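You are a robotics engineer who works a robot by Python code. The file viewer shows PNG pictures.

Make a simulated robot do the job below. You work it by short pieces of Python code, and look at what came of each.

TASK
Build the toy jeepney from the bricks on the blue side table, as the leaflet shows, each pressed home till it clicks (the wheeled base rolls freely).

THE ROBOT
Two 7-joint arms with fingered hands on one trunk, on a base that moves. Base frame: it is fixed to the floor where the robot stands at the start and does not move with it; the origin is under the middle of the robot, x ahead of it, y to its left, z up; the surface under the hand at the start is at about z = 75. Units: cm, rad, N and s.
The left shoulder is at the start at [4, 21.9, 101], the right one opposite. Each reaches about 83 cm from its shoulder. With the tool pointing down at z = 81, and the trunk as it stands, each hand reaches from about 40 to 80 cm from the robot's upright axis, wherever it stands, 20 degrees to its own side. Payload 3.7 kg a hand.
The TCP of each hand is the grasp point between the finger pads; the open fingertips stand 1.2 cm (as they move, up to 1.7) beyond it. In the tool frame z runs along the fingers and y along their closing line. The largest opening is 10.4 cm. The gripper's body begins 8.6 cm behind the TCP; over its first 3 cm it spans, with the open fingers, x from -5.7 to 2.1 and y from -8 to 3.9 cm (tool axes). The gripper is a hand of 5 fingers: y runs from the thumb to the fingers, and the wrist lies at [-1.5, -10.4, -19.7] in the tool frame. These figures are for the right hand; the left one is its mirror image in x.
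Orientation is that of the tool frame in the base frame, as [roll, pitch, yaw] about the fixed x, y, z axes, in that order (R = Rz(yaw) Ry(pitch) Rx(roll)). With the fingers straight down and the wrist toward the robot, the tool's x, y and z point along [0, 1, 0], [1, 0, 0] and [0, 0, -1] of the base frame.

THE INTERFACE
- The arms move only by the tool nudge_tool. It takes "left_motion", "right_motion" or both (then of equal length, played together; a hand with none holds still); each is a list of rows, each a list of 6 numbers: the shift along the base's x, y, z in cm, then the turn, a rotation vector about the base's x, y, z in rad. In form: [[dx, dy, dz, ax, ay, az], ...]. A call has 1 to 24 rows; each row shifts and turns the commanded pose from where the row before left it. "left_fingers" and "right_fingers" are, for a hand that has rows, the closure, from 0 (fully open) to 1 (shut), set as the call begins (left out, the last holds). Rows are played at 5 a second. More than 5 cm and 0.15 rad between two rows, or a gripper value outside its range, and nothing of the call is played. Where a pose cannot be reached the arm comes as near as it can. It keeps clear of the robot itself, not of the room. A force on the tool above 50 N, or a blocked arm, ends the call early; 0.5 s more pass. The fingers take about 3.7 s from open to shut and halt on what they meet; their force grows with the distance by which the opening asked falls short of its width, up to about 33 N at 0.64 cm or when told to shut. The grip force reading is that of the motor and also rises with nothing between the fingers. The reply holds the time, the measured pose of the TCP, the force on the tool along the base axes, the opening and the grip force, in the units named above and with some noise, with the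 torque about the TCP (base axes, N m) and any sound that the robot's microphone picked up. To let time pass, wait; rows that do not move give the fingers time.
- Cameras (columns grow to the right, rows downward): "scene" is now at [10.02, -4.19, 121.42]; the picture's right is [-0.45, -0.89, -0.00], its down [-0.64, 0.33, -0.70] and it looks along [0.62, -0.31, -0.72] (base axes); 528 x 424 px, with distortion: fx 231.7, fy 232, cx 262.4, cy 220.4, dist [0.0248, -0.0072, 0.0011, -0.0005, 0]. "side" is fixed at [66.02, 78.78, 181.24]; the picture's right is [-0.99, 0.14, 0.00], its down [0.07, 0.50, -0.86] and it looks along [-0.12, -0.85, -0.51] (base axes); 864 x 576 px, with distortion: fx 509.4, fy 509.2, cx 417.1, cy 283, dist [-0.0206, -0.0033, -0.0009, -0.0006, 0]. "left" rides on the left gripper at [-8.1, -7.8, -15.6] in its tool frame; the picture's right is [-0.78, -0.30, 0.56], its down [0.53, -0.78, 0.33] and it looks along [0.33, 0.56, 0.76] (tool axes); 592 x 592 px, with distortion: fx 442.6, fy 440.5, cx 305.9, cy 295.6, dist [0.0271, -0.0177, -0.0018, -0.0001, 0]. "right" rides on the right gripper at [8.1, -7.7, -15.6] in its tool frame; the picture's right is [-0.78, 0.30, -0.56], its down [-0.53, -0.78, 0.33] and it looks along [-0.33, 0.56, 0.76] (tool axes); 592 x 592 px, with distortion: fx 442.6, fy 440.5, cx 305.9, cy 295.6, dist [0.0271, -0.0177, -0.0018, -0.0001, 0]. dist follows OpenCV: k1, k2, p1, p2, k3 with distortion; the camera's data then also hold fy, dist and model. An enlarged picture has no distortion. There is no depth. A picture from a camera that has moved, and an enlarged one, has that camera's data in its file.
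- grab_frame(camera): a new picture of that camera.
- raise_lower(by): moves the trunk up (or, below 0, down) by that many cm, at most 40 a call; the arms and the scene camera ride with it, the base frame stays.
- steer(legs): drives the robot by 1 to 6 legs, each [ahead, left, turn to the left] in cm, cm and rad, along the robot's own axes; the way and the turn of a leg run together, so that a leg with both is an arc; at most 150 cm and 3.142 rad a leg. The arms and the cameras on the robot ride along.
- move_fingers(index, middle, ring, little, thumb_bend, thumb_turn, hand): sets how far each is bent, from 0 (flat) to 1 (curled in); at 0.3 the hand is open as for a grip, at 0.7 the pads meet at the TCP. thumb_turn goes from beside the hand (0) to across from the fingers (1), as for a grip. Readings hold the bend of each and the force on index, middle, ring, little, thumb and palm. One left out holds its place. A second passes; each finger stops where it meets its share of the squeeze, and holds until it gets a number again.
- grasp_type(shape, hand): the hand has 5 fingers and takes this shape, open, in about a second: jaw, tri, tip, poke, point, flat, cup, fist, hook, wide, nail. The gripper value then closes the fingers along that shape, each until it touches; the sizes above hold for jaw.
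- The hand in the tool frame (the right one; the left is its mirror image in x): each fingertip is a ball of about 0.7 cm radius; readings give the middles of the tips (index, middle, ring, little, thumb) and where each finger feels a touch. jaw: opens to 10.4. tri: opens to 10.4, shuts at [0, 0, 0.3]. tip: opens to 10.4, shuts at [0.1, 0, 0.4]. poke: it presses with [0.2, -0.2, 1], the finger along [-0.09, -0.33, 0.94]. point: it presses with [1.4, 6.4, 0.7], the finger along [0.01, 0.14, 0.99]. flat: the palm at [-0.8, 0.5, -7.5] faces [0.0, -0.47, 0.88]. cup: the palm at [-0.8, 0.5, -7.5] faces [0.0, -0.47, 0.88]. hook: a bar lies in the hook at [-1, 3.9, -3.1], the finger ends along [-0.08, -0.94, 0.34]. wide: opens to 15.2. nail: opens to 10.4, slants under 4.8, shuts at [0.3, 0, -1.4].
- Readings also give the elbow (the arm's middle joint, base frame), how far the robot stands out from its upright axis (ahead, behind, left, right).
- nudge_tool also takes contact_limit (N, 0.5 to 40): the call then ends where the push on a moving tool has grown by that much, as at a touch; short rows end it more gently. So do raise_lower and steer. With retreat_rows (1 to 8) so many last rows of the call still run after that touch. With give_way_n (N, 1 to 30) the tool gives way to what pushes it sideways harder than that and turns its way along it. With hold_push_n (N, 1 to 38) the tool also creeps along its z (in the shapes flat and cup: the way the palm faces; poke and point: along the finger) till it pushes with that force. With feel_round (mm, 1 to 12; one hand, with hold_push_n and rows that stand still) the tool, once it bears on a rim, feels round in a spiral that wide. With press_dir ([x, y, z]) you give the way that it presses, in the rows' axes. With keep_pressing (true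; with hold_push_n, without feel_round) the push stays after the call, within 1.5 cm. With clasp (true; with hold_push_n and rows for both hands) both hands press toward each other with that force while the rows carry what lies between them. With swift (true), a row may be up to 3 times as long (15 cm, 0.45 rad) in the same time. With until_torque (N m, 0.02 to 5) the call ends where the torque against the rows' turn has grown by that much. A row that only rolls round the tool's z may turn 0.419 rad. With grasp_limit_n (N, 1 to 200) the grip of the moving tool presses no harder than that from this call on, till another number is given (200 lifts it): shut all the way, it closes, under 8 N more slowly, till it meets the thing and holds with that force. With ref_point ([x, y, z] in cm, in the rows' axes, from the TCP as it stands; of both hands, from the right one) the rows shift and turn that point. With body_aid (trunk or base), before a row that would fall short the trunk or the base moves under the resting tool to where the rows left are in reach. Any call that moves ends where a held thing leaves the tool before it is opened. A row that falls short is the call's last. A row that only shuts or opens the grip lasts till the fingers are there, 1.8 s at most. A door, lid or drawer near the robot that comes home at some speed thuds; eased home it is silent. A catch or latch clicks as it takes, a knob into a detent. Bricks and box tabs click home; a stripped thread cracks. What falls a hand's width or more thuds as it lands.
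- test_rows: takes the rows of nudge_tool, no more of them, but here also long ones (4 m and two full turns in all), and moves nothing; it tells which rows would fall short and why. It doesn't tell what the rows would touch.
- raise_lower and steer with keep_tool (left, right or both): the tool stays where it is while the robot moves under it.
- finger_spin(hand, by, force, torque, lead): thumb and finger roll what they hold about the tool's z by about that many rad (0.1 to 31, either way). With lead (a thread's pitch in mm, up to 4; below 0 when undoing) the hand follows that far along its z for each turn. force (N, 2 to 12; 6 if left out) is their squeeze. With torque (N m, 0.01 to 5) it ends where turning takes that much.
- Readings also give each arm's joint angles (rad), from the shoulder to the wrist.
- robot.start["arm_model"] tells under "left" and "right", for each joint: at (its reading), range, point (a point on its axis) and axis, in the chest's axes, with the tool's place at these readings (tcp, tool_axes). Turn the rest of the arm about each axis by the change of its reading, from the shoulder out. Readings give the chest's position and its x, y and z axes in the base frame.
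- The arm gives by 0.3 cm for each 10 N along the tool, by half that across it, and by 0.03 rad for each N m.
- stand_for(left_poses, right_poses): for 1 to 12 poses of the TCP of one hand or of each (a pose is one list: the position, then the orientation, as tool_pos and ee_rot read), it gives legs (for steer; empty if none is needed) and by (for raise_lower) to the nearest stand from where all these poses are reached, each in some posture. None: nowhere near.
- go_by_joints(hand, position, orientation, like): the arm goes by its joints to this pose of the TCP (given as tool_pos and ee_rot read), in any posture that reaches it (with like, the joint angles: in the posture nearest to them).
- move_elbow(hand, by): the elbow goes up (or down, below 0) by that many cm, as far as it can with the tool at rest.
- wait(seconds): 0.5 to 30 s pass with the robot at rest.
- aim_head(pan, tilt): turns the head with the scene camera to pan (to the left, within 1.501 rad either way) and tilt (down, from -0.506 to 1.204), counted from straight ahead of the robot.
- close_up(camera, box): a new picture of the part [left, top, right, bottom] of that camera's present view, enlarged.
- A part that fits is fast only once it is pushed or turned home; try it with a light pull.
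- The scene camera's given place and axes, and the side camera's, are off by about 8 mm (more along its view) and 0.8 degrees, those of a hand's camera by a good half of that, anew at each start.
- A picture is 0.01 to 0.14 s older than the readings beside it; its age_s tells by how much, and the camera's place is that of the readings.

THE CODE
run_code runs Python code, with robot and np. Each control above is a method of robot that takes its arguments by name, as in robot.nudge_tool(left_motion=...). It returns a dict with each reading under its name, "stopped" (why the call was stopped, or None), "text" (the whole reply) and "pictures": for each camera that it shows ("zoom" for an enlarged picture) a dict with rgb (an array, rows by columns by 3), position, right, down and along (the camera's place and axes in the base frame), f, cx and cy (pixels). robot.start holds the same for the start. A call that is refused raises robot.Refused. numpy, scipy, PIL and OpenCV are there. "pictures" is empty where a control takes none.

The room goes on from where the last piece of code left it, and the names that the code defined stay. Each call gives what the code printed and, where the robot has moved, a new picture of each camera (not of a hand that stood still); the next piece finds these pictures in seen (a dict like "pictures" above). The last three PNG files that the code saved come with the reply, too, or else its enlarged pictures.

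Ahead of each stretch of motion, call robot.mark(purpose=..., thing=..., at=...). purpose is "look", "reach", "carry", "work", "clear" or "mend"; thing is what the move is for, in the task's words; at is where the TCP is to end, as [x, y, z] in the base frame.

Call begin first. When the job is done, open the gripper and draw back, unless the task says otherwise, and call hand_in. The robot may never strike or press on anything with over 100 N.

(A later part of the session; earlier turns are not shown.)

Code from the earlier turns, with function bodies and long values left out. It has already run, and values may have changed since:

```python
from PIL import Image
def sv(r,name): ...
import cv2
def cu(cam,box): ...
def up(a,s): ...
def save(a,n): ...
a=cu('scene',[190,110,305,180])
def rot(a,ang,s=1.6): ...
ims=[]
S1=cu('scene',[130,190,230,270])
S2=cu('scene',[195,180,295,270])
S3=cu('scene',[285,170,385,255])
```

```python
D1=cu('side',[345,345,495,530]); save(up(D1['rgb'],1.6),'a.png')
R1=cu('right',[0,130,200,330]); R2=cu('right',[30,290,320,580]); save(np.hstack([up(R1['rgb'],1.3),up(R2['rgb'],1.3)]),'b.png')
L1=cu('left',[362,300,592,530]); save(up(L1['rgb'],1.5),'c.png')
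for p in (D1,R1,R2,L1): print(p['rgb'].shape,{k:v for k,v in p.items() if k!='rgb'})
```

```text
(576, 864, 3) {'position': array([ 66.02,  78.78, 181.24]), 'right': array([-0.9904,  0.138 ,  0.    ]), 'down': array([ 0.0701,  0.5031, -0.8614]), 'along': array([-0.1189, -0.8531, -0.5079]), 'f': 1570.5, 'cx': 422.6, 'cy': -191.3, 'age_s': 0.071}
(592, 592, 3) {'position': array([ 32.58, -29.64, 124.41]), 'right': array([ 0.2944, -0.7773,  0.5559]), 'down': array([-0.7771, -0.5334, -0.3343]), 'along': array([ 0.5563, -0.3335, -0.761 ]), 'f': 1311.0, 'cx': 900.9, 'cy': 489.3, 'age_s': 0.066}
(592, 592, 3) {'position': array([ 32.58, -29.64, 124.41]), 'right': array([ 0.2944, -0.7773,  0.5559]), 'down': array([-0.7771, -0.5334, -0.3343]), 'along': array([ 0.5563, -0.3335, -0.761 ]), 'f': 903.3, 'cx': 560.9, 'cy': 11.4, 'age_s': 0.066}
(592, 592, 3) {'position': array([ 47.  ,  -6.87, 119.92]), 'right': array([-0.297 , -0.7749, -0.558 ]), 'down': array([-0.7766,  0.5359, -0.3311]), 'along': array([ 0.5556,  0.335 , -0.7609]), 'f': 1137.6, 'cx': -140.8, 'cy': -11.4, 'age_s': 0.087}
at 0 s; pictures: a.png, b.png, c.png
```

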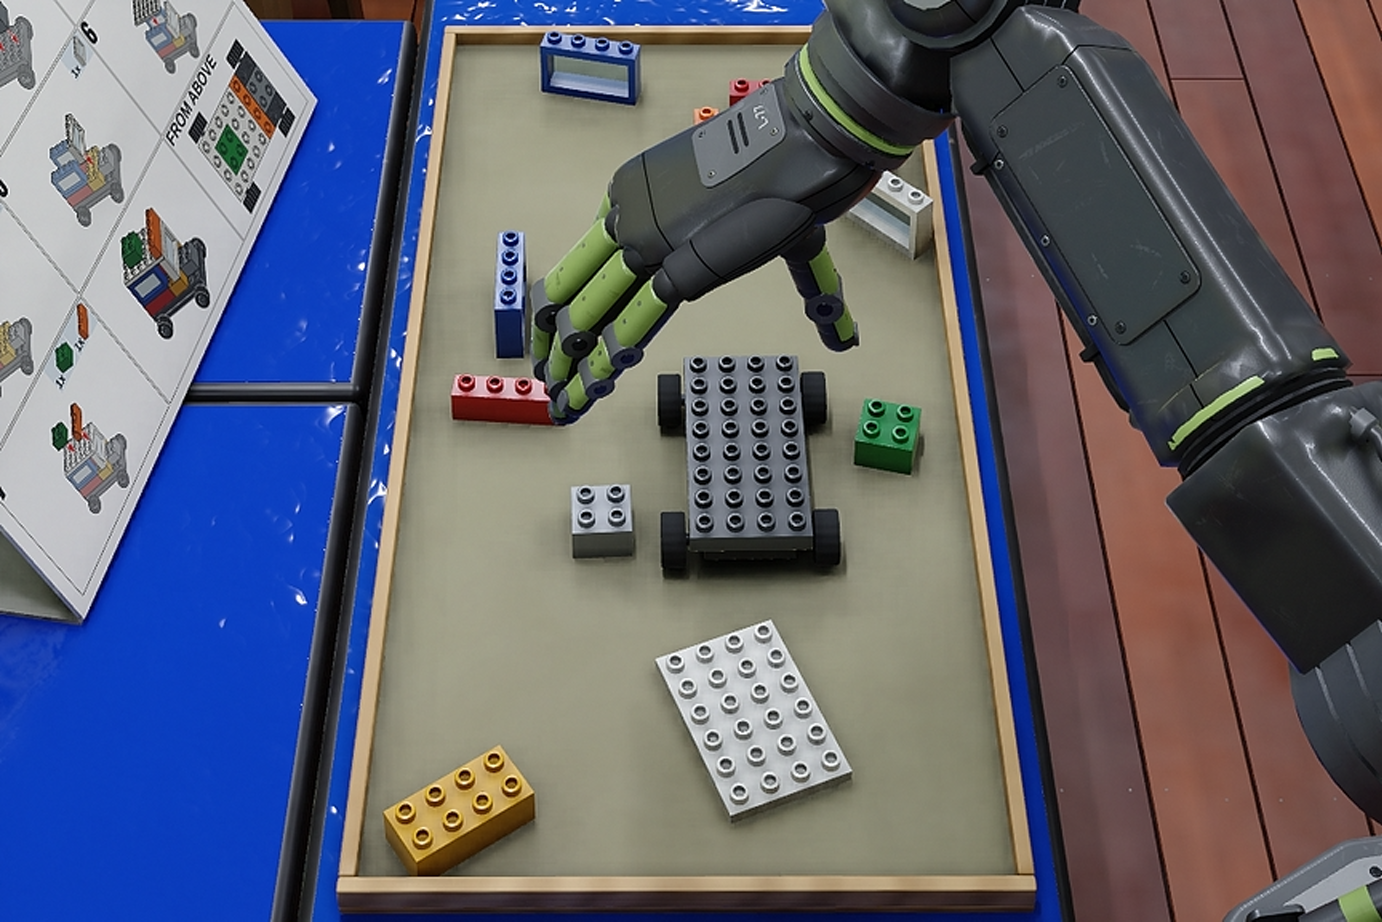

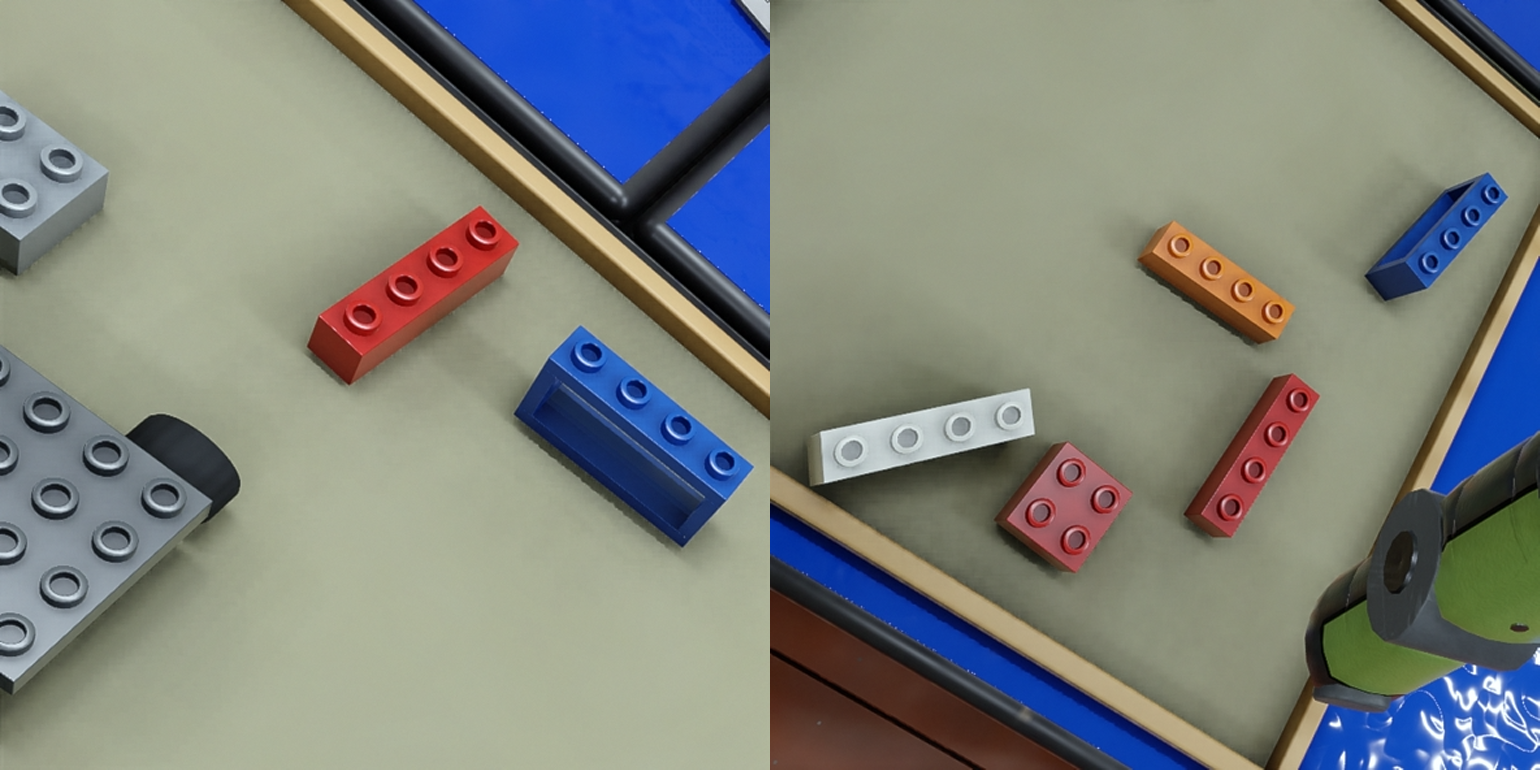

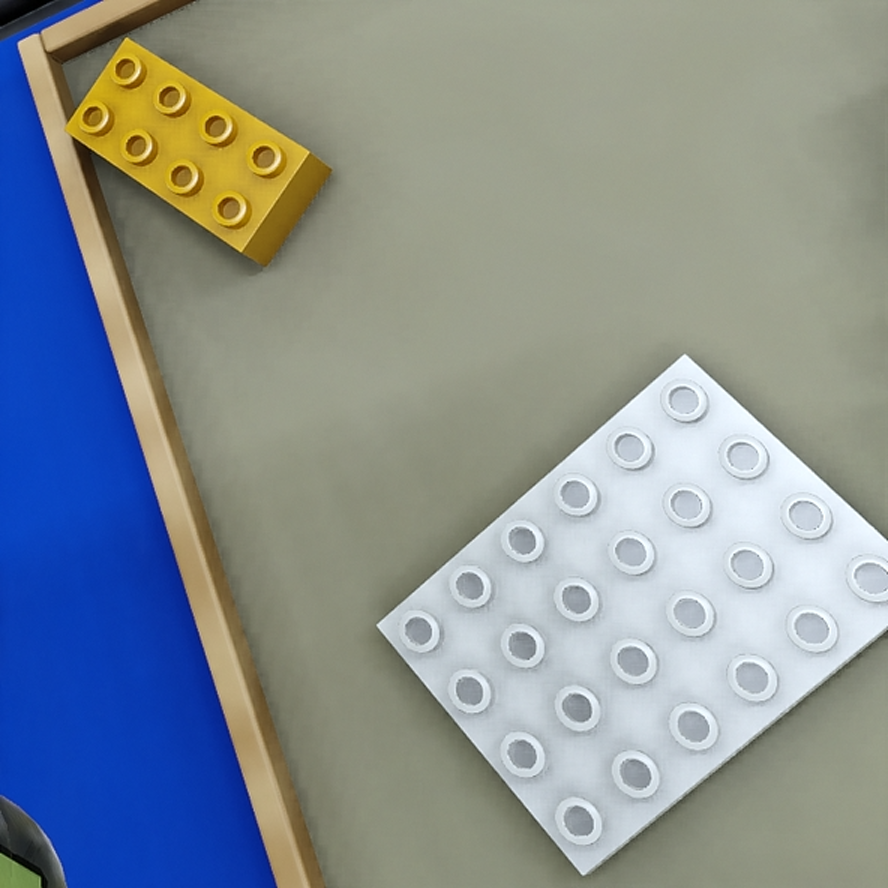

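```python
from scipy.spatial.transform import Rotation as Rot
from scipy.optimize import least_squares
np.set_printoptions(precision=3,suppress=True,linewidth=160)
def camRT(p):
    R=np.stack([p['right'],p['down'],p['along']],1).astype(float)
    u,_,vt=np.linalg.svd(R); return u@vt,np.array(p['position'],float)
def corr(R,t,c): # correction in camera axes
    return R@Rot.from_rotvec(c[3:6]).as_matrix(), t+R@c[:3]
def projRT(p,R,t,X):
    Y=(np.atleast_2d(X)-t)@R
    return np.stack([p['f']*Y[:,0]/Y[:,2]+p['cx'],p['f']*Y[:,1]/Y[:,2]+p['cy']],1)
dims=dict(base=(8,4),yellow=(4,2),plate=(6,4),grey=(2,2),green=(2,2),spare=(2,2),red1=(4,1),red2=(4,1),orange=(4,1),blue1=(4,1),blue2=(4,1),white=(4,1))
raw=[('scene',S1,2,0,dict(yellow=[(171,190),(208,215),(245,239),(283,265),(117,224),(154,249),(191,274),(230,300)],
 plate=[(275,645),(342,608),(407,572),(470,538),(532,504),(592,471),(304,688),(372,650),(438,613),(501,578),(563,543),(625,509),(335,731),(404,692),(470,655),(534,618),(597,582),(658,547),(366,777),(436,736),(503,698),(567,660),(631,623),(692,587)],
 grey=[(877,235),(937,219),(892,274),(953,258)])),
('scene',S2,2,0,dict(base=[(210,428),(268,413),(326,399),(384,385),(440,371),(496,357),(551,343),(605,328),(222,469),(282,454),(341,439),(399,424),(456,409),(513,394),(569,380),(623,366),(235,512),(296,496),(356,481),(415,465),(473,450),(531,434),(588,420),(644,404),(248,556),(310,540),(371,524),(431,508),(491,491),(549,475),(607,460),(664,444)],
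 grey=[(228,303),(281,289),(241,339),(295,324)],green=[(584,639),(648,635),(588,691),(653,686)],red1=[(483,97),(492,128),(502,159),(512,191)],blue1=[(642,57),(689,47),(736,37),(783,26)])),
('scene',S3,2,0,dict(blue2=[(477,42),(493,70),(509,100),(526,131)],orange=[(334,352),(382,339),(431,326),(478,313)],red2=[(609,341),(638,377),(669,414),(701,453)],spare=[(551,554),(607,543),(582,598),(638,586)],white=[(452,529),(435,571),(416,614),(398,659)])),
('side',D1,1.6,0,dict(blue2=[(552,37),(577,40),(602,43),(626,46)],blue1=[(510,238),(510,256),(509,275),(508,295)],red1=[(465,381),(494,382),(523,383)],grey=[(586,492),(616,491),(587,516),(617,515)],green=[(875,407),(905,410),(869,428),(899,432)],
 base=[(697,363),(726,362),(755,362),(785,361),(704,520),(735,520),(766,519),(797,519)],plate=[(675,661),(705,651),(734,640),(763,630),(739,792),(770,781),(801,770),(831,759)],yellow=[(405,810),(435,793),(464,776),(494,759),(422,836),(452,818),(482,800),(511,784)])),
('right',R1,1.3,0,dict(red1=[(484,231),(445,258),(404,287),(361,317)],blue1=[(588,353),(633,390),(678,426),(723,461)],grey=[(61,161),(16,197),(6,120)],base=[(46,410),(105,454),(163,497),(55,497),(115,540),(64,586),(11,633)])),
('right',R2,1.3,770,dict(orange=[(1180,245),(1212,268),(1243,290),(1274,312)],blue2=[(1492,194),(1472,216),(1451,239),(1430,263)],red2=[(1299,400),(1277,434),(1254,470),(1230,508)],white=[(850,451),(906,439),(959,427),(1010,416)],spare=[(1071,472),(1105,499),(1041,513),(1076,540)])),
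('left',L1,1.5,0,dict(yellow=[(127,69),(171,98),(217,128),(265,158),(94,118),(138,147),(183,177),(230,209)],plate=[(419,631),(470,586),(522,541),(576,494),(630,448),(684,400),(578,821),(635,774),(694,726),(752,678),(812,629),(871,579)]))]
def back(p,R,t,uv,z):
    uv=np.atleast_2d(uv);d=np.c_[(uv[:,0]-p['cx'])/p['f'],(uv[:,1]-p['cy'])/p['f'],np.ones(len(uv))]@R.T
    return t+d*((z-t[2])/d[:,2])[:,None]
H0=dict(base=3.6,yellow=2.3,plate=1.0,grey=2.3,green=2.3,spare=2.3,red1=2.3,red2=2.3,orange=2.3,blue1=4.2,blue2=4.2,white=4.2)
obs=[]
for cam,p,s,off,d in raw:
    R,t=camRT(p)
    for k,v in d.items():
        uv=(np.array(v,float)-[off,0]+0.5)/s-0.5
        X=back(p,R,t,uv,75.3+H0[k]); obs.append([cam,p,k,uv,X])
        print(cam,k,X.mean(0),np.linalg.norm(X[1]-X[0]).round(2),np.degrees(np.arctan2(*(X[1]-X[0])[[1,0]])).round(1))
```

```text
scene yellow [64.286  2.638 77.6  ] 1.6 -153.4
scene plate [50.188 -1.138 76.3  ] 1.59 -75.9
scene grey [ 55.922 -13.601  77.6  ] 1.57 -94.8
scene base [ 48.037 -15.879  78.9  ] 1.56 -96.5
scene grey [ 55.93  -13.601  77.6  ] 1.57 -95.0
scene green [ 40.096 -17.371  77.6  ] 1.6 -112.5
scene red1 [ 59.857 -22.657  77.6  ] 1.59 167.0
scene blue1 [ 59.177 -29.845  79.5  ] 1.54 -97.8
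scene blue2 [ 52.432 -49.506  79.5  ] 1.49 160.4
scene orange [ 46.162 -41.639  77.6  ] 1.54 -96.3
scene red2 [ 40.97  -46.096  77.6  ] 1.56 169.6
scene spare [ 36.606 -40.323  77.6  ] 1.58 -102.8
scene white [ 36.736 -34.626  79.5  ] 1.57 127.0
side blue2 [ 53.881 -49.154  79.5  ] 1.66 161.3
side blue1 [ 60.666 -29.324  79.5  ] 1.5 85.3
side red1 [ 62.148 -22.318  77.6  ] 1.62 169.4
side grey [ 57.208 -12.971  77.6  ] 1.58 174.5
side green [ 41.132 -16.636  77.6  ] 1.64 164.4
side base [ 49.206 -15.183  78.9  ] 1.61 174.7
side plate [51.281 -0.429 76.3  ] 1.61 -166.3
side yellow [65.768  3.395 77.6  ] 1.59 -153.9
right red1 [ 62.331 -23.577  77.6  ] 1.63 167.1
right blue1 [ 61.599 -31.013  79.5  ] 1.63 -97.6
right grey [ 58.507 -14.465  77.6  ] 1.63 176.1
right base [ 50.19  -21.244  78.9  ] 1.64 -97.9
right orange [ 47.79  -42.913  77.6  ] 1.64 -97.4
right blue2 [ 54.322 -51.32   79.5  ] 1.63 158.3
right red2 [ 42.38  -47.373  77.6  ] 1.61 168.2
right white [ 37.97  -35.445  79.5  ] 1.63 -54.2
right spare [ 37.879 -41.3    77.6  ] 1.62 -102.6
left yellow [66.28  2.69 77.6 ] 1.62 -153.5
left plate [51.721 -1.298 76.3  ] 1.61 -75.0
at 0 s; pictures: none, as the robot has not moved
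```

```python
P=1.6
def studs(k):
    n,m=dims[k]; return np.array([[(i-(n-1)/2)*P,(j-(m-1)/2)*P,0] for i in range(n) for j in range(m)])
yaw0=dict(base=83,yellow=26.5,plate=104.5,grey=85.5,green=68,spare=77.3,red1=167,red2=168.5,orange=83,blue1=82.4,blue2=159,white=126)
# correspondences
O=[]
for cam,p,k,uv,X in obs:
    c=[o[4].mean(0) for o in obs if o[2]==k and o[0]=='scene'][0]
    sh={'scene':[0,0],'side':[1.25,0.6],'right':[0.045*(c[0]-10)+0.1,-1.1],'left':[1.75,0]}[cam]
    W=Rot.from_euler('z',yaw0[k],degrees=True).apply(studs(k))[:,:2]+c[:2]+sh
    idx=[np.argmin(np.linalg.norm(W-x[:2],axis=1)) for x in X]
    assert len(set(idx))==len(idx),(cam,k)
    O.append((cam,p,k,uv,np.array(idx)))
names=list(dims); cams=['scene','side','right','left']
x0=np.r_[np.zeros(24),np.concatenate([np.r_[[o[4].mean(0) for o in obs if o[2]==k][0]+[1.5,-.5,0],np.radians(yaw0[k])] for k in names])]
sig=dict(scene=[.5,.5,.8,.009,.009,.009],side=[.5,.5,.8,.009,.009,.009],right=[.3,.3,.45,.005,.005,.005],left=[.3,.3,.45,.005,.005,.005])
def res(x,O):
    r=[]
    for cam,p,k,uv,idx in O:
        c=x[6*cams.index(cam):][:6]; q=x[24+4*names.index(k):][:4]
        R,t=corr(*camRT(p),c); W=Rot.from_euler('z',q[3]).apply(studs(k)[idx])+q[:3]
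        r.append(((projRT(p,R,t,W)-uv)/0.4).ravel())
    for i,c in enumerate(cams): r.append(x[6*i:6*i+6]/sig[c])
    return np.concatenate(r)
s=least_squares(res,x0,args=(O,)); x=s.x
print(np.sqrt(np.mean(s.fun**2)))
CC={c:x[6*i:6*i+6].copy() for i,c in enumerate(cams)}
for c in cams: print(c,CC[c][:3],np.degrees(CC[c][3:]))
Q={k:x[24+4*i:][:4].copy() for i,k in enumerate(names)}
for k in names: print(k,Q[k][:3],np.degrees(Q[k][3]).round(1))
a=cu('right',[58,156,157,255]);b=cu('right',[116,193,215,292]); save(np.hstack([up(a['rgb'],1.3),up(b['rgb'],1.3)]),'a.png')
a=cu('side',[380,330,500,440]); save(up(a['rgb'],1.5),'b.png')
for i in range(3):
    r=robot.grab_frame(camera='right'); print(r.keys(),r['pictures']['right']['position'],r['pictures']['right']['along'])
```

```text
0.7124155595800351
scene [ 0.061 -0.322 -0.164] [ 0.954  0.075 -0.001]
side [-0.227  0.319  0.206] [0.625 0.026 0.048]
right [-0.134 -0.09  -0.002] [-0.159 -0.237 -0.768]
left [ 0.111  0.042 -0.402] [0.146 0.306 0.336]
base [ 49.209 -16.531  79.357] 83.5
yellow [65.821  2.214 78.028] 26.8
plate [51.323 -1.635 76.757] 104.3
grey [ 57.275 -14.265  78.082] 85.2
green [ 41.109 -18.013  78.042] 68.3
spare [ 37.542 -41.171  78.217] 78.6
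red1 [ 61.352 -23.478  78.13 ] 167.7
red2 [ 42.035 -47.117  78.21 ] 169.4
orange [ 47.307 -42.637  78.224] 83.8
blue1 [ 60.693 -30.776  80.065] 84.0
blue2 [ 53.833 -50.826  80.102] 159.3
white [ 37.588 -35.361  80.163] 126.6
dict_keys(['stopped', 'text', 'taken', 'pictures']) [ 32.58 -29.64 124.41] [ 0.556 -0.334 -0.761]
dict_keys(['stopped', 'text', 'taken', 'pictures']) [ 32.58 -29.64 124.41] [ 0.556 -0.334 -0.761]
dict_keys(['stopped', 'text', 'taken', 'pictures']) [ 32.58 -29.64 124.41] [ 0.556 -0.334 -0.761]
at 0 s; pictures: a.png, b.png
```

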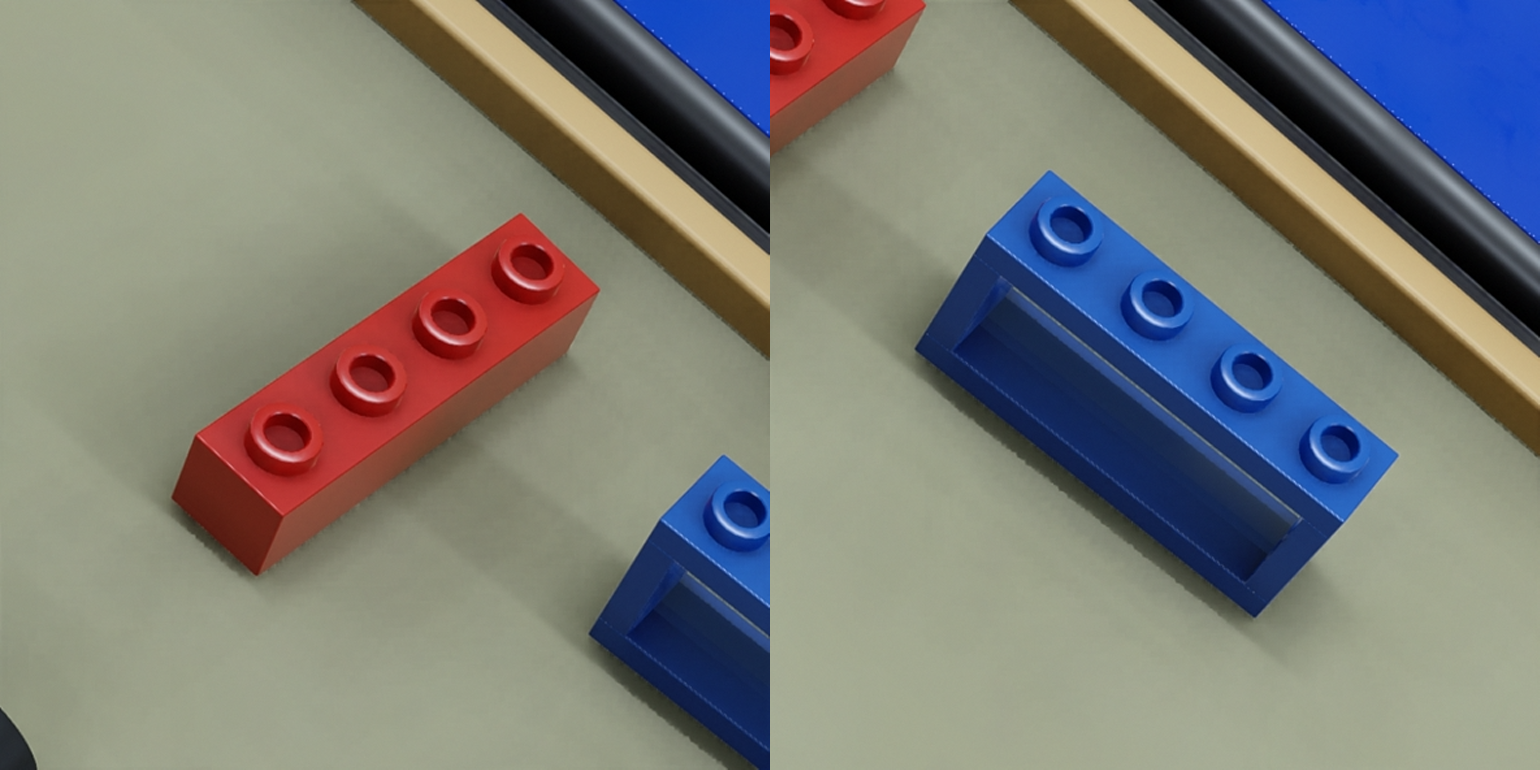

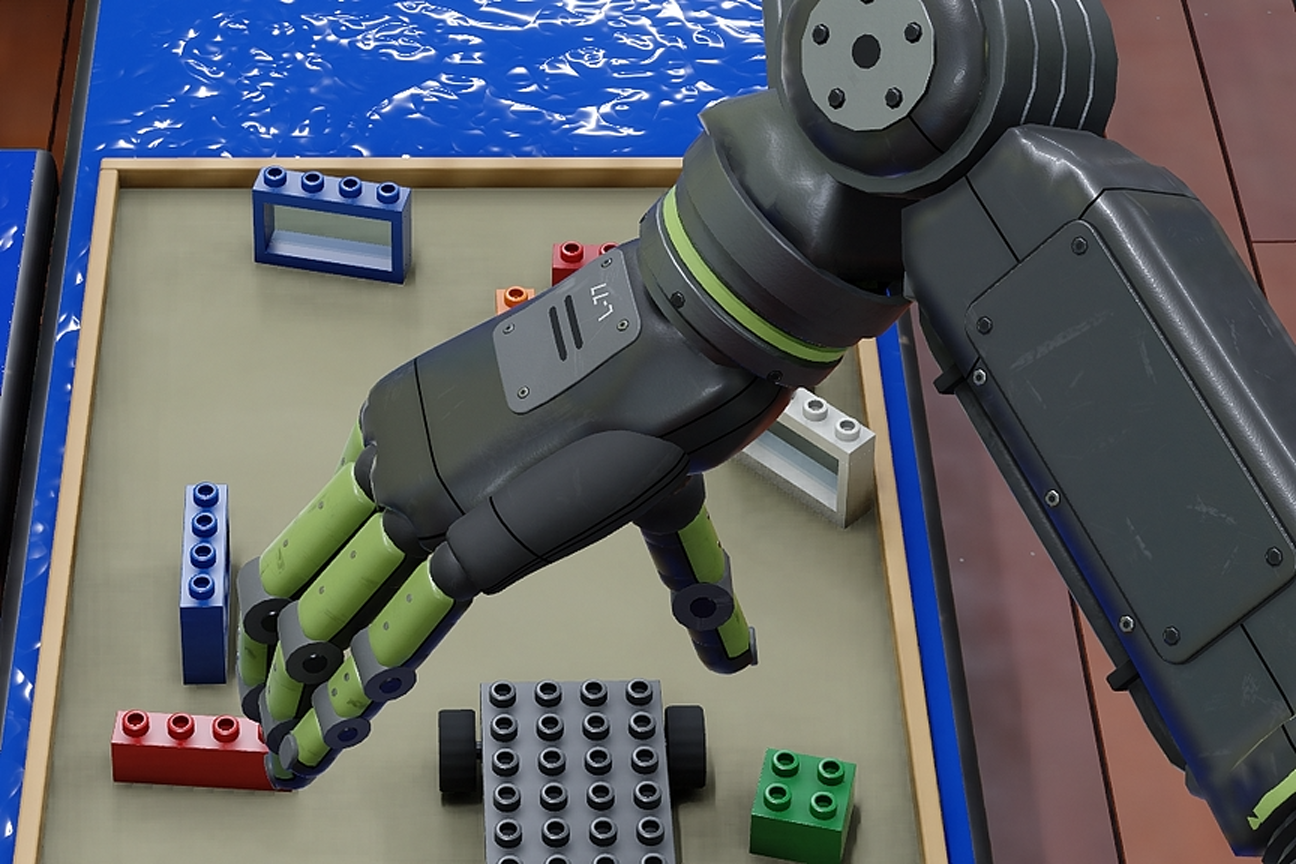

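```python
from scipy.ndimage import map_coordinates, gaussian_filter
G=dict(hs=0.36,ri=0.29,ro=0.47,cl=0.015)
HB=dict(base=0.96,yellow=1.92,plate=0.64,grey=1.92,green=1.92,spare=1.92,red1=1.92,red2=1.92,orange=1.92,blue1=3.84,blue2=3.84,white=3.84)
def T4(R,t): T=np.eye(4);T[:3,:3]=R;T[:3,3]=t;return T
def Tq(q): return T4(Rot.from_euler('z',q[3]).as_matrix(),q[:3])
def ap(T,X): return np.asarray(X)@T[:3,:3].T+T[:3,3]
def camT(p):
    R,t=corr(*camRT(p),CC[p['cam']]); return T4(R,t)
def proj(p,X,Tc=None):
    Tc=camT(p) if Tc is None else Tc
    return projRT(p,Tc[:3,:3],Tc[:3,3],X)
def model(k,c,step=0.16):
    # c: camera in object frame. returns points, tangents, coefficient rows for (hs,ri,ro,cl,H), kind
    n,m=dims[k]; a,b=n*.8,m*.8; H=HB[k]; out=[]
    def add(p0,tg,co,kind): out.append((p0,tg,co,kind))
    Z=np.zeros(3); ez=np.array([0,0,1.])
    vis={(0,1):c[0]>a+.5,(0,-1):c[0]<-a-.5,(1,1):c[1]>b+.5,(1,-1):c[1]<-b-.5}
    for (ax,sg),v in vis.items():
        L=(b,a)[ax]; e=np.eye(3)[1-ax]; nn=np.eye(3)[ax]*sg; d=(a,b)[ax]
        for u in np.arange(-L+.15,L-.1,step):
            add(nn*d+e*u,e,[Z,Z,Z,-nn,Z],0)
            if v and (c@nn-d)/np.linalg.norm(c)*H>0.12: add(nn*d+e*u,e,[Z,Z,Z,-nn,-ez],1)
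    for sx in(1,-1):
        for sy in(1,-1):
            if vis[(0,sx)] or vis[(1,sy)]:
                for u in np.arange(.15,H-.1,step): add(np.array([sx*a,sy*b,0]),ez,[Z,Z,Z,-np.array([sx,sy,0.]),-ez*u/H],2)
    for s_ in studs(k):
        v=(c-s_)[:2]; v=v/np.linalg.norm(v)
        for th in np.arange(12)*np.pi/6+.1:
            r=np.array([np.cos(th),np.sin(th),0]); tg=np.array([-r[1],r[0],0])
            add(s_,tg,[ez,r,Z,Z,Z],3)
            if r[:2]@v>0.3: add(s_,tg,[Z,Z,r,Z,Z],4)
    p0,tg,co,kind=[np.array([o[i] for o in out],float) for i in range(4)]
    g=np.array([G['hs'],G['ri'],G['ro'],G['cl'],H]); X=p0+np.einsum('nij,i->nj',co,g)
    # hide top edges behind studs
    keep=np.ones(len(X),bool); S=studs(k)
    for f in(0.5,1.0):
        d=c-X; Y=X+d*((G['hs']*f-X[:,2])/d[:,2])[:,None]
        dd=np.linalg.norm(Y[:,None,:2]-S[None,:,:2],axis=2).min(1)
        keep&=~((kind==0)&(dd<G['ro']+.1))
    return X[keep],tg[keep],co[keep],kind[keep]
def occl_box(Xw,cw,k,T,mg=0.06):
    Ti=np.linalg.inv(T); X=ap(Ti,Xw); c=ap(Ti,cw); d=c-X
    n,m=dims[k]; lo=np.array([-n*.8-mg,-m*.8-mg,-HB[k]]); hi=np.array([n*.8+mg,m*.8+mg,0.25])
    with np.errstate(all='ignore'):
        t1=(lo-X)/d;t2=(hi-X)/d
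    tn=np.minimum(t1,t2).max(1);tf=np.maximum(t1,t2).min(1)
    return (tn<tf)&(tf*np.linalg.norm(d,axis=1)>0.25)
def occl_caps(Xw,cw,caps):
    o=np.zeros(len(Xw),bool); d=cw-Xw; L=np.linalg.norm(d,axis=1); d=d/L[:,None]
    for a,b,r in caps:
        for u in np.linspace(0,1,int(np.linalg.norm(b-a)/.3)+2):
            q=a+(b-a)*u-Xw; s=np.clip((q*d).sum(1),0,None)
            o|=np.linalg.norm(q-d*s[:,None],axis=1)<r
    return o
def prep(p):
    if 'g' not in p: p['g']=[gaussian_filter(np.sqrt(np.asarray(p['rgb'])[...,i].astype(float)*255),0.8) for i in range(3)]
    return p['g']
def match(p,k,T,rng,others=(),caps=(),Tc=None,thr=3.0):
    Tc=camT(p) if Tc is None else Tc
    cw=Tc[:3,3]; X,tg,co,kind=model(k,ap(np.linalg.inv(T),cw)); W=ap(T,X)
    uv=proj(p,W,Tc); t2=proj(p,ap(T,X+tg*.01),Tc)-uv; t2/=np.linalg.norm(t2,axis=1)[:,None]; nr=np.c_[-t2[:,1],t2[:,0]]
    sc=p['f']/np.linalg.norm(T[:3,3]-cw); rp=max(rng*sc,1.6)
    h,w=p['rgb'].shape[:2]; ok=(uv[:,0]>rp+2)&(uv[:,0]<w-rp-3)&(uv[:,1]>rp+2)&(uv[:,1]<h-rp-3)
    for k2,T2 in others: ok&=~occl_box(W,cw,k2,T2)
    if len(caps): ok&=~occl_caps(W,cw,caps)
    ss=np.arange(-rp-.5,rp+.51,.25); pts=uv[:,None]+nr[:,None]*ss[None,:,None]
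    g=0
    for ch in prep(p):
        v=sum(map_coordinates(ch,[(pts+t2[:,None]*o)[...,1],(pts+t2[:,None]*o)[...,0]],order=1,mode='nearest') for o in(-1,0,1))/3
        g=g+(v[:,4:]-v[:,:-4])**2
    g=np.sqrt(g); ss=ss[2:-2]; gw=g*np.exp(-.5*(ss/rp)**2*0.7)
    j=gw.argmax(1); ok&=(j>0)&(j<len(ss)-1); gm=g[np.arange(len(j)),j]; ok&=gm>thr
    wv=np.clip(g-0.75*gm[:,None],0,None)*(np.abs(ss[None]-ss[j][:,None])<1.6); off=(wv*ss).sum(1)/(wv.sum(1)+1e-9)
    return dict(p=p,k=k,X=X[ok],co=co[ok],kind=kind[ok],uv=(uv+nr*off[:,None])[ok],n=nr[ok],w=np.clip(gm[ok]/15,.3,1),off=off[ok],sc=sc)
def dT(T,d): return T4(Rot.from_rotvec(d[3:6]).as_matrix()@T[:3,:3],T[:3,3]+d[:3])
def fit(k,T,pics,dof=(0,1,2,5),rngs=(.2,.12,.07,.045,.045),others=(),caps=(),Tcs=None,prior=None):
    T=T.copy(); dof=list(dof); Tcs=Tcs or [camT(p) for p in pics]; T0=T.copy()
    for rng in rngs:
        M=[match(p,k,T,rng,others,caps,Tc) for p,Tc in zip(pics,Tcs)]
        def f(x):
            d=np.zeros(6);d[dof]=x;T2=dT(T,d)
            r=[((proj(m['p'],ap(T2,m['X']),Tc)-m['uv'])*m['n']).sum(1)*m['w']/max(.5,rng*m['sc']/5) for m,Tc in zip(M,Tcs)]
            return np.concatenate(r+[x*np.array([1,1,1,5,5,5])[dof]])
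        s=least_squares(f,np.zeros(len(dof)),loss='cauchy'); d=np.zeros(6);d[dof]=s.x;T=dT(T,d)
    return T,M
def draw(p,items,M=(),s=1.5,Tc=None):
    im=up(p['rgb'],s).copy(); Tc=camT(p) if Tc is None else Tc
    for k,T in items:
        X=model(k,ap(np.linalg.inv(T),Tc[:3,3]))[0]
        for u in proj(p,ap(T,X),Tc):
            if np.abs(u).max()<3000: cv2.circle(im,tuple(np.round(((u+.5)*s-.5)*8).astype(int).tolist()),7,(255,0,255),-1,cv2.LINE_AA,3)
    for m in M:
        if m['p'] is p:
            for u in m['uv']: cv2.circle(im,tuple(np.round(((u+.5)*s-.5)*8).astype(int).tolist()),6,(0,255,255),-1,cv2.LINE_AA,3)
    return im
SZ=dict(scene=(528,424),side=(864,576),left=(592,592),right=(592,592))
def frame(cam):
    p=robot.grab_frame(camera=cam)['pictures'][cam]; p=dict(p); p['cam']=cam; return p
def shot(cam,W,mg=1.15,fr=None,zmax=6):
    fr=fr or frame(cam); uv=proj(fr,np.atleast_2d(W)); w,h=SZ[cam]
    lo=np.clip(uv.min(0),0,[w,h]);hi=np.clip(uv.max(0),0,[w,h]);c=(lo+hi)/2
    fz=min(1,max(1/zmax,mg*(hi-lo)[0]/w,mg*(hi-lo)[1]/h)); hw=np.array([w,h])*fz/2
    c=np.clip(c,hw,np.array([w,h])-hw); b=np.round(np.r_[c-hw,c+hw]).astype(int).tolist()
    p=dict(cu(cam,b)); p['cam']=cam; return p
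def corners(k,T):
    n,m=dims[k]; return ap(T,[[sx*n*.8,sy*m*.8,z] for sx in(1,-1) for sy in(1,-1) for z in(.4,-HB[k])])
def show(T): return np.r_[T[:3,3],Rot.from_matrix(T[:3,:3]).as_euler('xyz',degrees=True)].round(3)
TO={k:Tq(Q[k]-[0,0,.36,0]) for k in names}
vis=dict(scene=names,side=['base','yellow','plate','grey','green','blue1','blue2'],right=['base','red1','blue1','orange','red2','blue2','white','spare','grey'],left=['yellow','plate'])
PIC0=[]
for cam,ks in vis.items():
    fr=frame(cam)
    for k in ks: PIC0.append((k,shot(cam,corners(k,TO[k]),fr=fr)))
ims=[]
for k,p in PIC0:
    if (p['cam'],k) in(('right','red1'),('right','blue1'),('left','yellow'),('left','plate')):
        m=match(p,k,TO[k],.12); ims.append(draw(p,[(k,TO[k])],[m],1.3))
save(np.hstack(ims[:2]),'a.png');save(np.hstack(ims[2:]),'b.png')
```

```text
at 0 s; pictures: a.png, b.png
```

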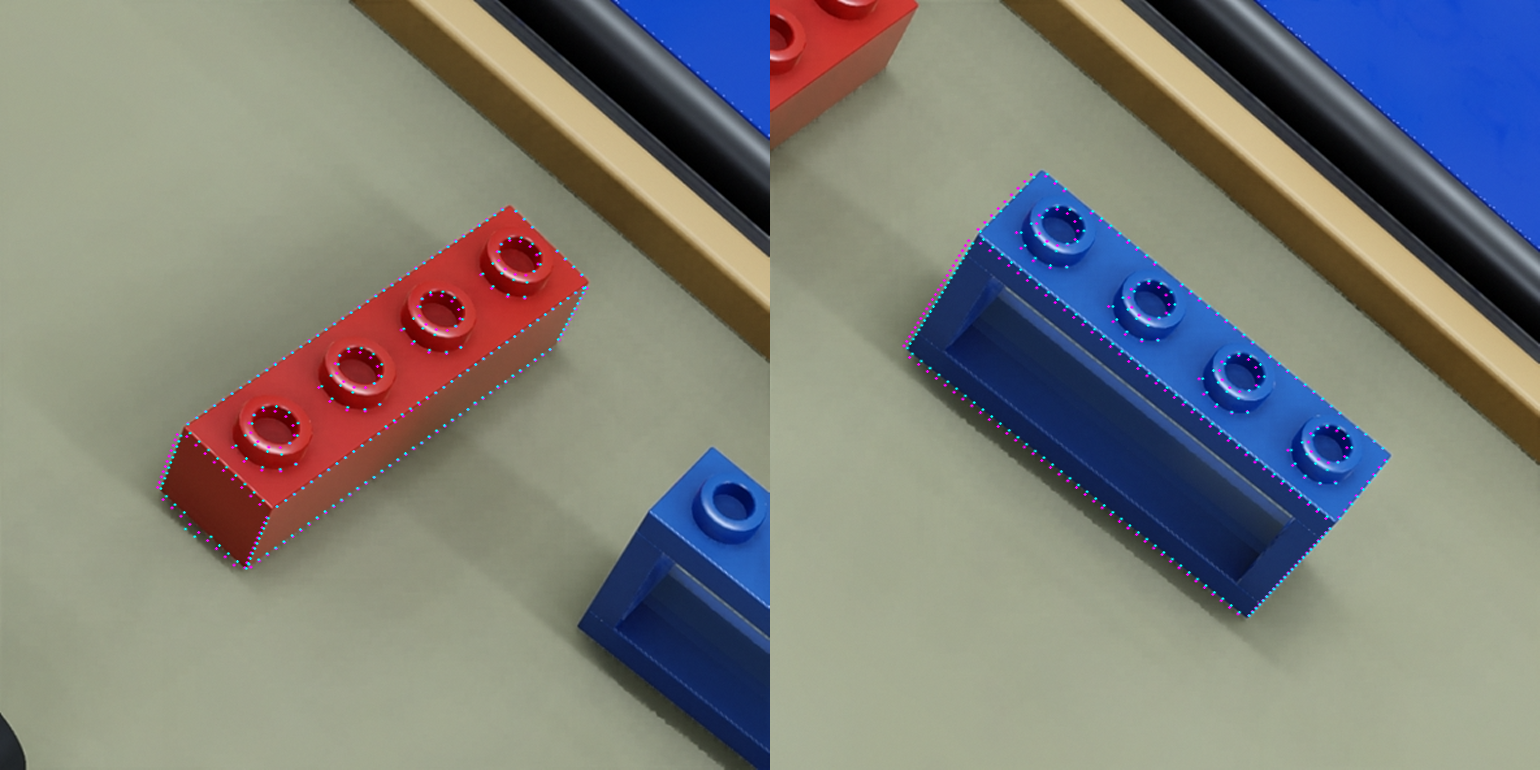

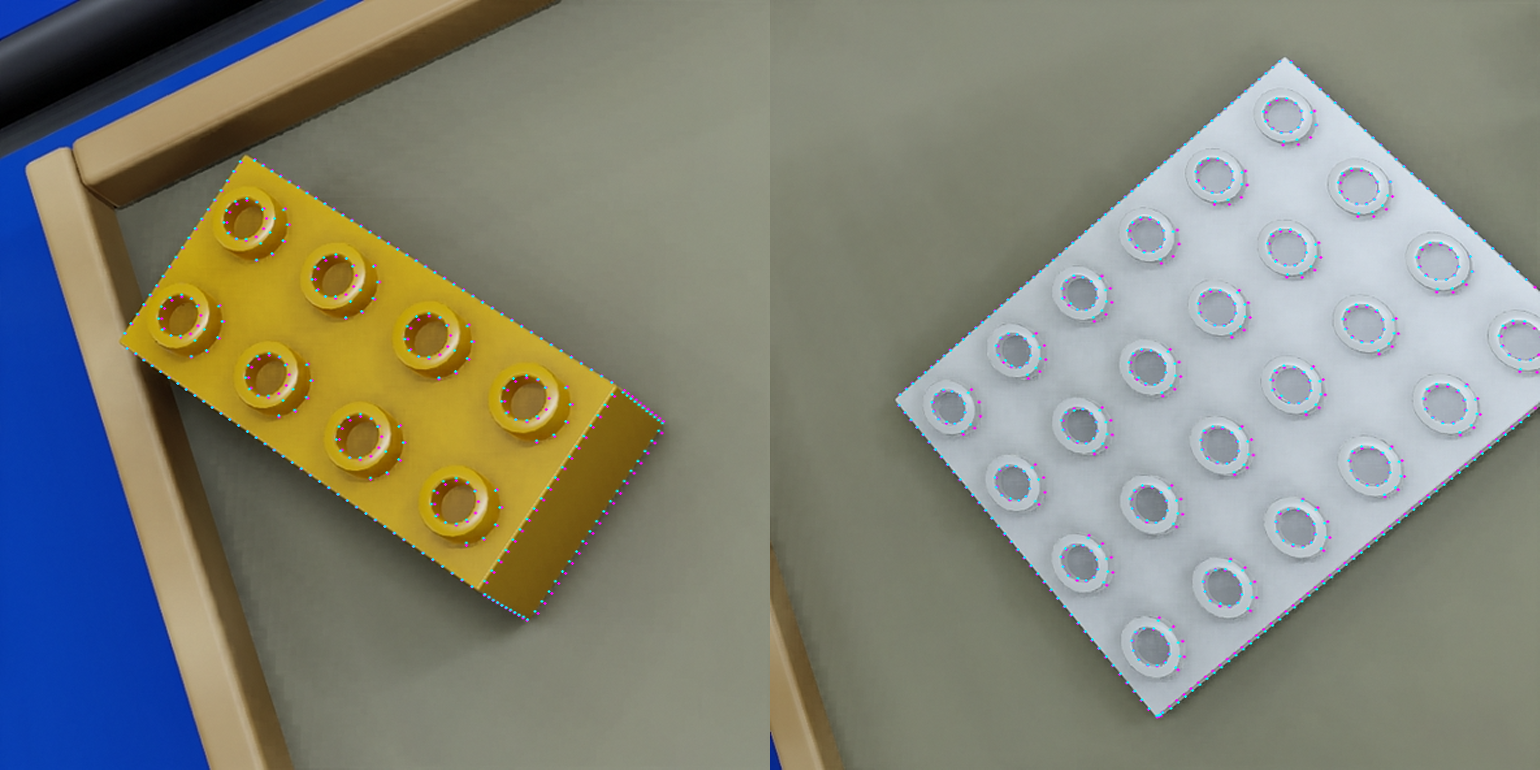

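```python
def BA0(rng):
    global FL
    M=[match(p,k,TO[k],rng,[(k2,TO[k2]) for k2 in names if k2!=k]) for k,p in PIC0]
    def f(x):
        r=[];dg=np.r_[x[72:76],0]
        for m in M:
            p=m['p'];c=x[6*cams.index(p['cam']):][:6];q=x[24+4*names.index(m['k']):][:4]
            X=m['X']+np.einsum('nij,i->nj',m['co'],dg)
            r.append(((proj(p,ap(Tq(q),X),T4(*corr(*camRT(p),c)))-m['uv'])*m['n']).sum(1)*m['w']/.5)
        r=np.concatenate(r); r=np.sign(r)*np.sqrt(np.log1p(r*r))*.5
        pr=[x[6*i:6*i+6]/sig[c] for i,c in enumerate(cams)]
        pr.append([(x[24+4*i+2]-HB[k]-x[76])/.005 for i,k in enumerate(names) if k!='base'])
        return np.concatenate([r]+pr)
    x0=np.r_[np.concatenate([CC[c] for c in cams]),np.concatenate([np.r_[TO[k][:3,3],np.radians(show(TO[k])[5])] for k in names]),np.zeros(4),FL]
    s=least_squares(f,x0,max_nfev=12,x_scale='jac');x=s.x
    for i,c in enumerate(cams): CC[c]=x[6*i:6*i+6].copy()
    for i,k in enumerate(names): TO[k]=Tq(x[24+4*i:][:4])
    for i,g in enumerate(['hs','ri','ro','cl']): G[g]+=x[72+i]
    FL=x[76]; print(s.cost,len(s.fun),G,FL); return M
FL=75.8
for rg in(.12,.08,.06): M=BA0(rg)
for c in cams: print(c,CC[c][:3],np.degrees(CC[c][3:]))
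for k in names: print(k,show(TO[k]))
for m in M: print(m['p']['cam'],m['k'],len(m['off']),np.median(np.abs(m['off'])).round(2),end='; ')
```

```text
688.4141057495053 9312 {'hs': np.float64(0.41300982232502886), 'ri': np.float64(0.2905951019588802), 'ro': np.float64(0.4643716364126407), 'cl': np.float64(0.026500075552648026)} 75.67367887395888
452.2393155476189 9342 {'hs': np.float64(0.41275249326534347), 'ri': np.float64(0.29386157128117735), 'ro': np.float64(0.4655013190387725), 'cl': np.float64(0.026465600558233965)} 75.66836052187094
404.3228423947272 9275 {'hs': np.float64(0.4123909370439927), 'ri': np.float64(0.29389618891267083), 'ro': np.float64(0.4659509717956507), 'cl': np.float64(0.026566710804726345)} 75.66583489663378
scene [ 0.196 -0.22   0.145] [ 1.135 -0.119  0.066]
side [-0.292 -0.439  0.114] [ 0.311 -0.114 -0.04 ]
right [-0.275 -0.008  0.256] [ 0.071 -0.016 -0.687]
left [-0.026  0.04  -0.234] [0.351 0.423 0.117]
base [ 49.503 -16.602  78.871   0.      0.     83.436]
yellow [66.122  2.202 77.584  0.     0.    26.884]
plate [ 51.596  -1.686  76.312   0.      0.    104.395]
grey [ 57.594 -14.313  77.587   0.      0.     85.348]
green [ 41.333 -18.072  77.581   0.      0.     68.472]
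spare [ 37.85  -41.271  77.587   0.      0.     78.404]
red1 [ 61.728 -23.551  77.581   0.      0.    167.769]
red2 [ 42.376 -47.249  77.584   0.      0.    169.198]
orange [ 47.672 -42.788  77.584   0.      0.     83.804]
blue1 [ 61.059 -30.89   79.506   0.      0.     83.658]
blue2 [ 54.226 -50.98   79.507   0.      0.    159.007]
white [ 37.901 -35.473  79.511   0.      0.    126.868]
scene base 798 0.24; scene yellow 329 0.24; scene plate 626 0.18; scene grey 165 0.23; scene green 175 0.17; scene spare 196 0.19; scene red1 231 0.29; scene red2 219 0.26; scene orange 217 0.25; scene blue1 253 0.19; scene blue2 259 0.23; scene white 261 0.27; side base 811 0.14; side yellow 318 0.11; side plate 680 0.09; side grey 174 0.18; side green 204 0.19; side blue1 268 0.41; side blue2 255 0.24; right base 246 0.26; right red1 240 0.26; right blue1 237 0.15; right orange 242 0.17; right red2 245 0.21; right blue2 277 0.16; right white 210 0.68; right spare 215 0.5; right grey 111 0.13; left yellow 287 0.33; left plate 491 0.32;
at 0 s; pictures: none, as the robot has not moved
```

```python
KK={c:np.zeros(4) for c in cams}
def proj(p,X,Tc=None,K=None):
    Tc=camT(p) if Tc is None else Tc; K=KK[p['cam']] if K is None else K
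    Y=(np.atleast_2d(X)-Tc[:3,3])@Tc[:3,:3]
    return np.stack([p['f']*(Y[:,0]/Y[:,2]*(1+K[0]+K[1])+K[2])+p['cx'],p['f']*(Y[:,1]/Y[:,2]*(1+K[0]-K[1])+K[3])+p['cy']],1)
def BA1(rng,ks,apply=False):
    M=[match(p,k,TO[k],rng,[(k2,TO[k2]) for k2 in names if k2!=k]) for k,p in PIC0]
    def f(x):
        r=[]
        for m in M:
            dg=np.r_[x[72:76],x[93]*HB[m['k']]]
            p=m['p'];ci=cams.index(p['cam']);c=x[6*ci:][:6];q=x[24+4*names.index(m['k']):][:4]
            X=m['X']+np.einsum('nij,i->nj',m['co'],dg)
            r.append(((proj(p,ap(Tq(q),X),T4(*corr(*camRT(p),c)),x[77+4*ci:][:4])-m['uv'])*m['n']).sum(1)*m['w']/.5)
        r=np.concatenate(r); r=np.sign(r)*np.sqrt(np.log1p(r*r))*.5
        pr=[x[6*i:6*i+6]/sig[c] for i,c in enumerate(cams)]
        pr.append([(x[24+4*i+2]-HB[k]*(1+x[93])-x[76])/.005 for i,k in enumerate(names) if k!='base'])
        pr.append(x[77:93]/np.tile(ks,4)); pr.append([x[93]/.02])
        return np.concatenate([r]+pr)
    x0=np.r_[np.concatenate([CC[c] for c in cams]),np.concatenate([np.r_[TO[k][:3,3],np.radians(show(TO[k])[5])] for k in names]),np.zeros(4),FL,np.concatenate([KK[c] for c in cams]),0]
    s=least_squares(f,x0,max_nfev=20,x_scale='jac');x=s.x
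    print(s.cost,x[72:77],x[93]); print((x[77:93]*100).reshape(4,4)); print(x[:24].reshape(4,6)*[1,1,1,57.3,57.3,57.3]); return x
xa=BA1(.06,[1e-5]*4); xb=BA1(.06,[.01,.003,.005,.005])
# rim
pl=[p for k,p in PIC0 if p['cam']=='left' and k=='yellow'][0]
def bk(p,uv,z,s=1):
    T=camT(p); return back(p,T[:3,:3],T[:3,3],(np.array(uv,float)+.5)/s-.5,z)
c0=bk(pl,[117,208],FL,1.3)[0]; print(c0)
for h in(.8,1,1.2,1.4,1.6): print(h,proj(pl,c0+[0,0,h])*1.3)
S3['cam']='scene';D1['cam']='side';R2['cam']='right'
print(bk(S3,[[459,17]],FL,2),bk(R2,[[1268-770,765],[10,475]],FL+1.2,1.3),bk(D1,[[1017,875],[357,877],[457,33]],FL+1.2,1.6))
```

```text
387.43023533820514 [ 0.002  0.    -0.001 -0.001 75.692] -0.008629656467915591
[[ 0.  0.  0.  0.]
 [-0. -0. -0. -0.]
 [-0. -0.  0. -0.]
 [ 0. -0. -0.  0.]]
[[ 0.199 -0.215  0.153  1.144 -0.134  0.071]
 [-0.299 -0.478  0.121  0.296 -0.115 -0.053]
 [-0.304 -0.004  0.257  0.087  0.004 -0.68 ]
 [-0.025  0.023 -0.241  0.332  0.408  0.133]]
373.93495398034906 [ 0.001  0.    -0.001 -0.001 75.82 ] -0.008921551781860305
[[-0.292 -0.015  0.042  0.154]
 [-0.252 -0.104 -0.113  0.02 ]
 [-0.204 -0.028  0.088 -0.218]
 [-0.355 -0.17  -0.216  0.577]]
[[ 0.22  -0.244  0.211  1.085 -0.031  0.11 ]
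 [-0.305 -0.245  0.453  0.422 -0.134 -0.005]
 [-0.248  0.038  0.148  0.148  0.141 -0.629]
 [-0.102  0.019 -0.227  0.07   0.394  0.221]]
[71.077  4.714 75.666]
0.8 [[ 93.355 191.558]]
1 [[ 87.393 187.423]]
1.2 [[ 81.394 183.263]]
1.4 [[ 75.359 179.078]]
1.6 [[ 69.287 174.868]]
[[ 62.682 -57.013  75.666]] [[ 32.814 -52.548  76.866]
 [ 35.267 -32.308  76.866]] [[ 41.023   8.947  76.866]
 [ 70.985   4.928  76.866]
 [ 62.633 -56.864  76.866]]
at 0 s; pictures: none, as the robot has not moved
```

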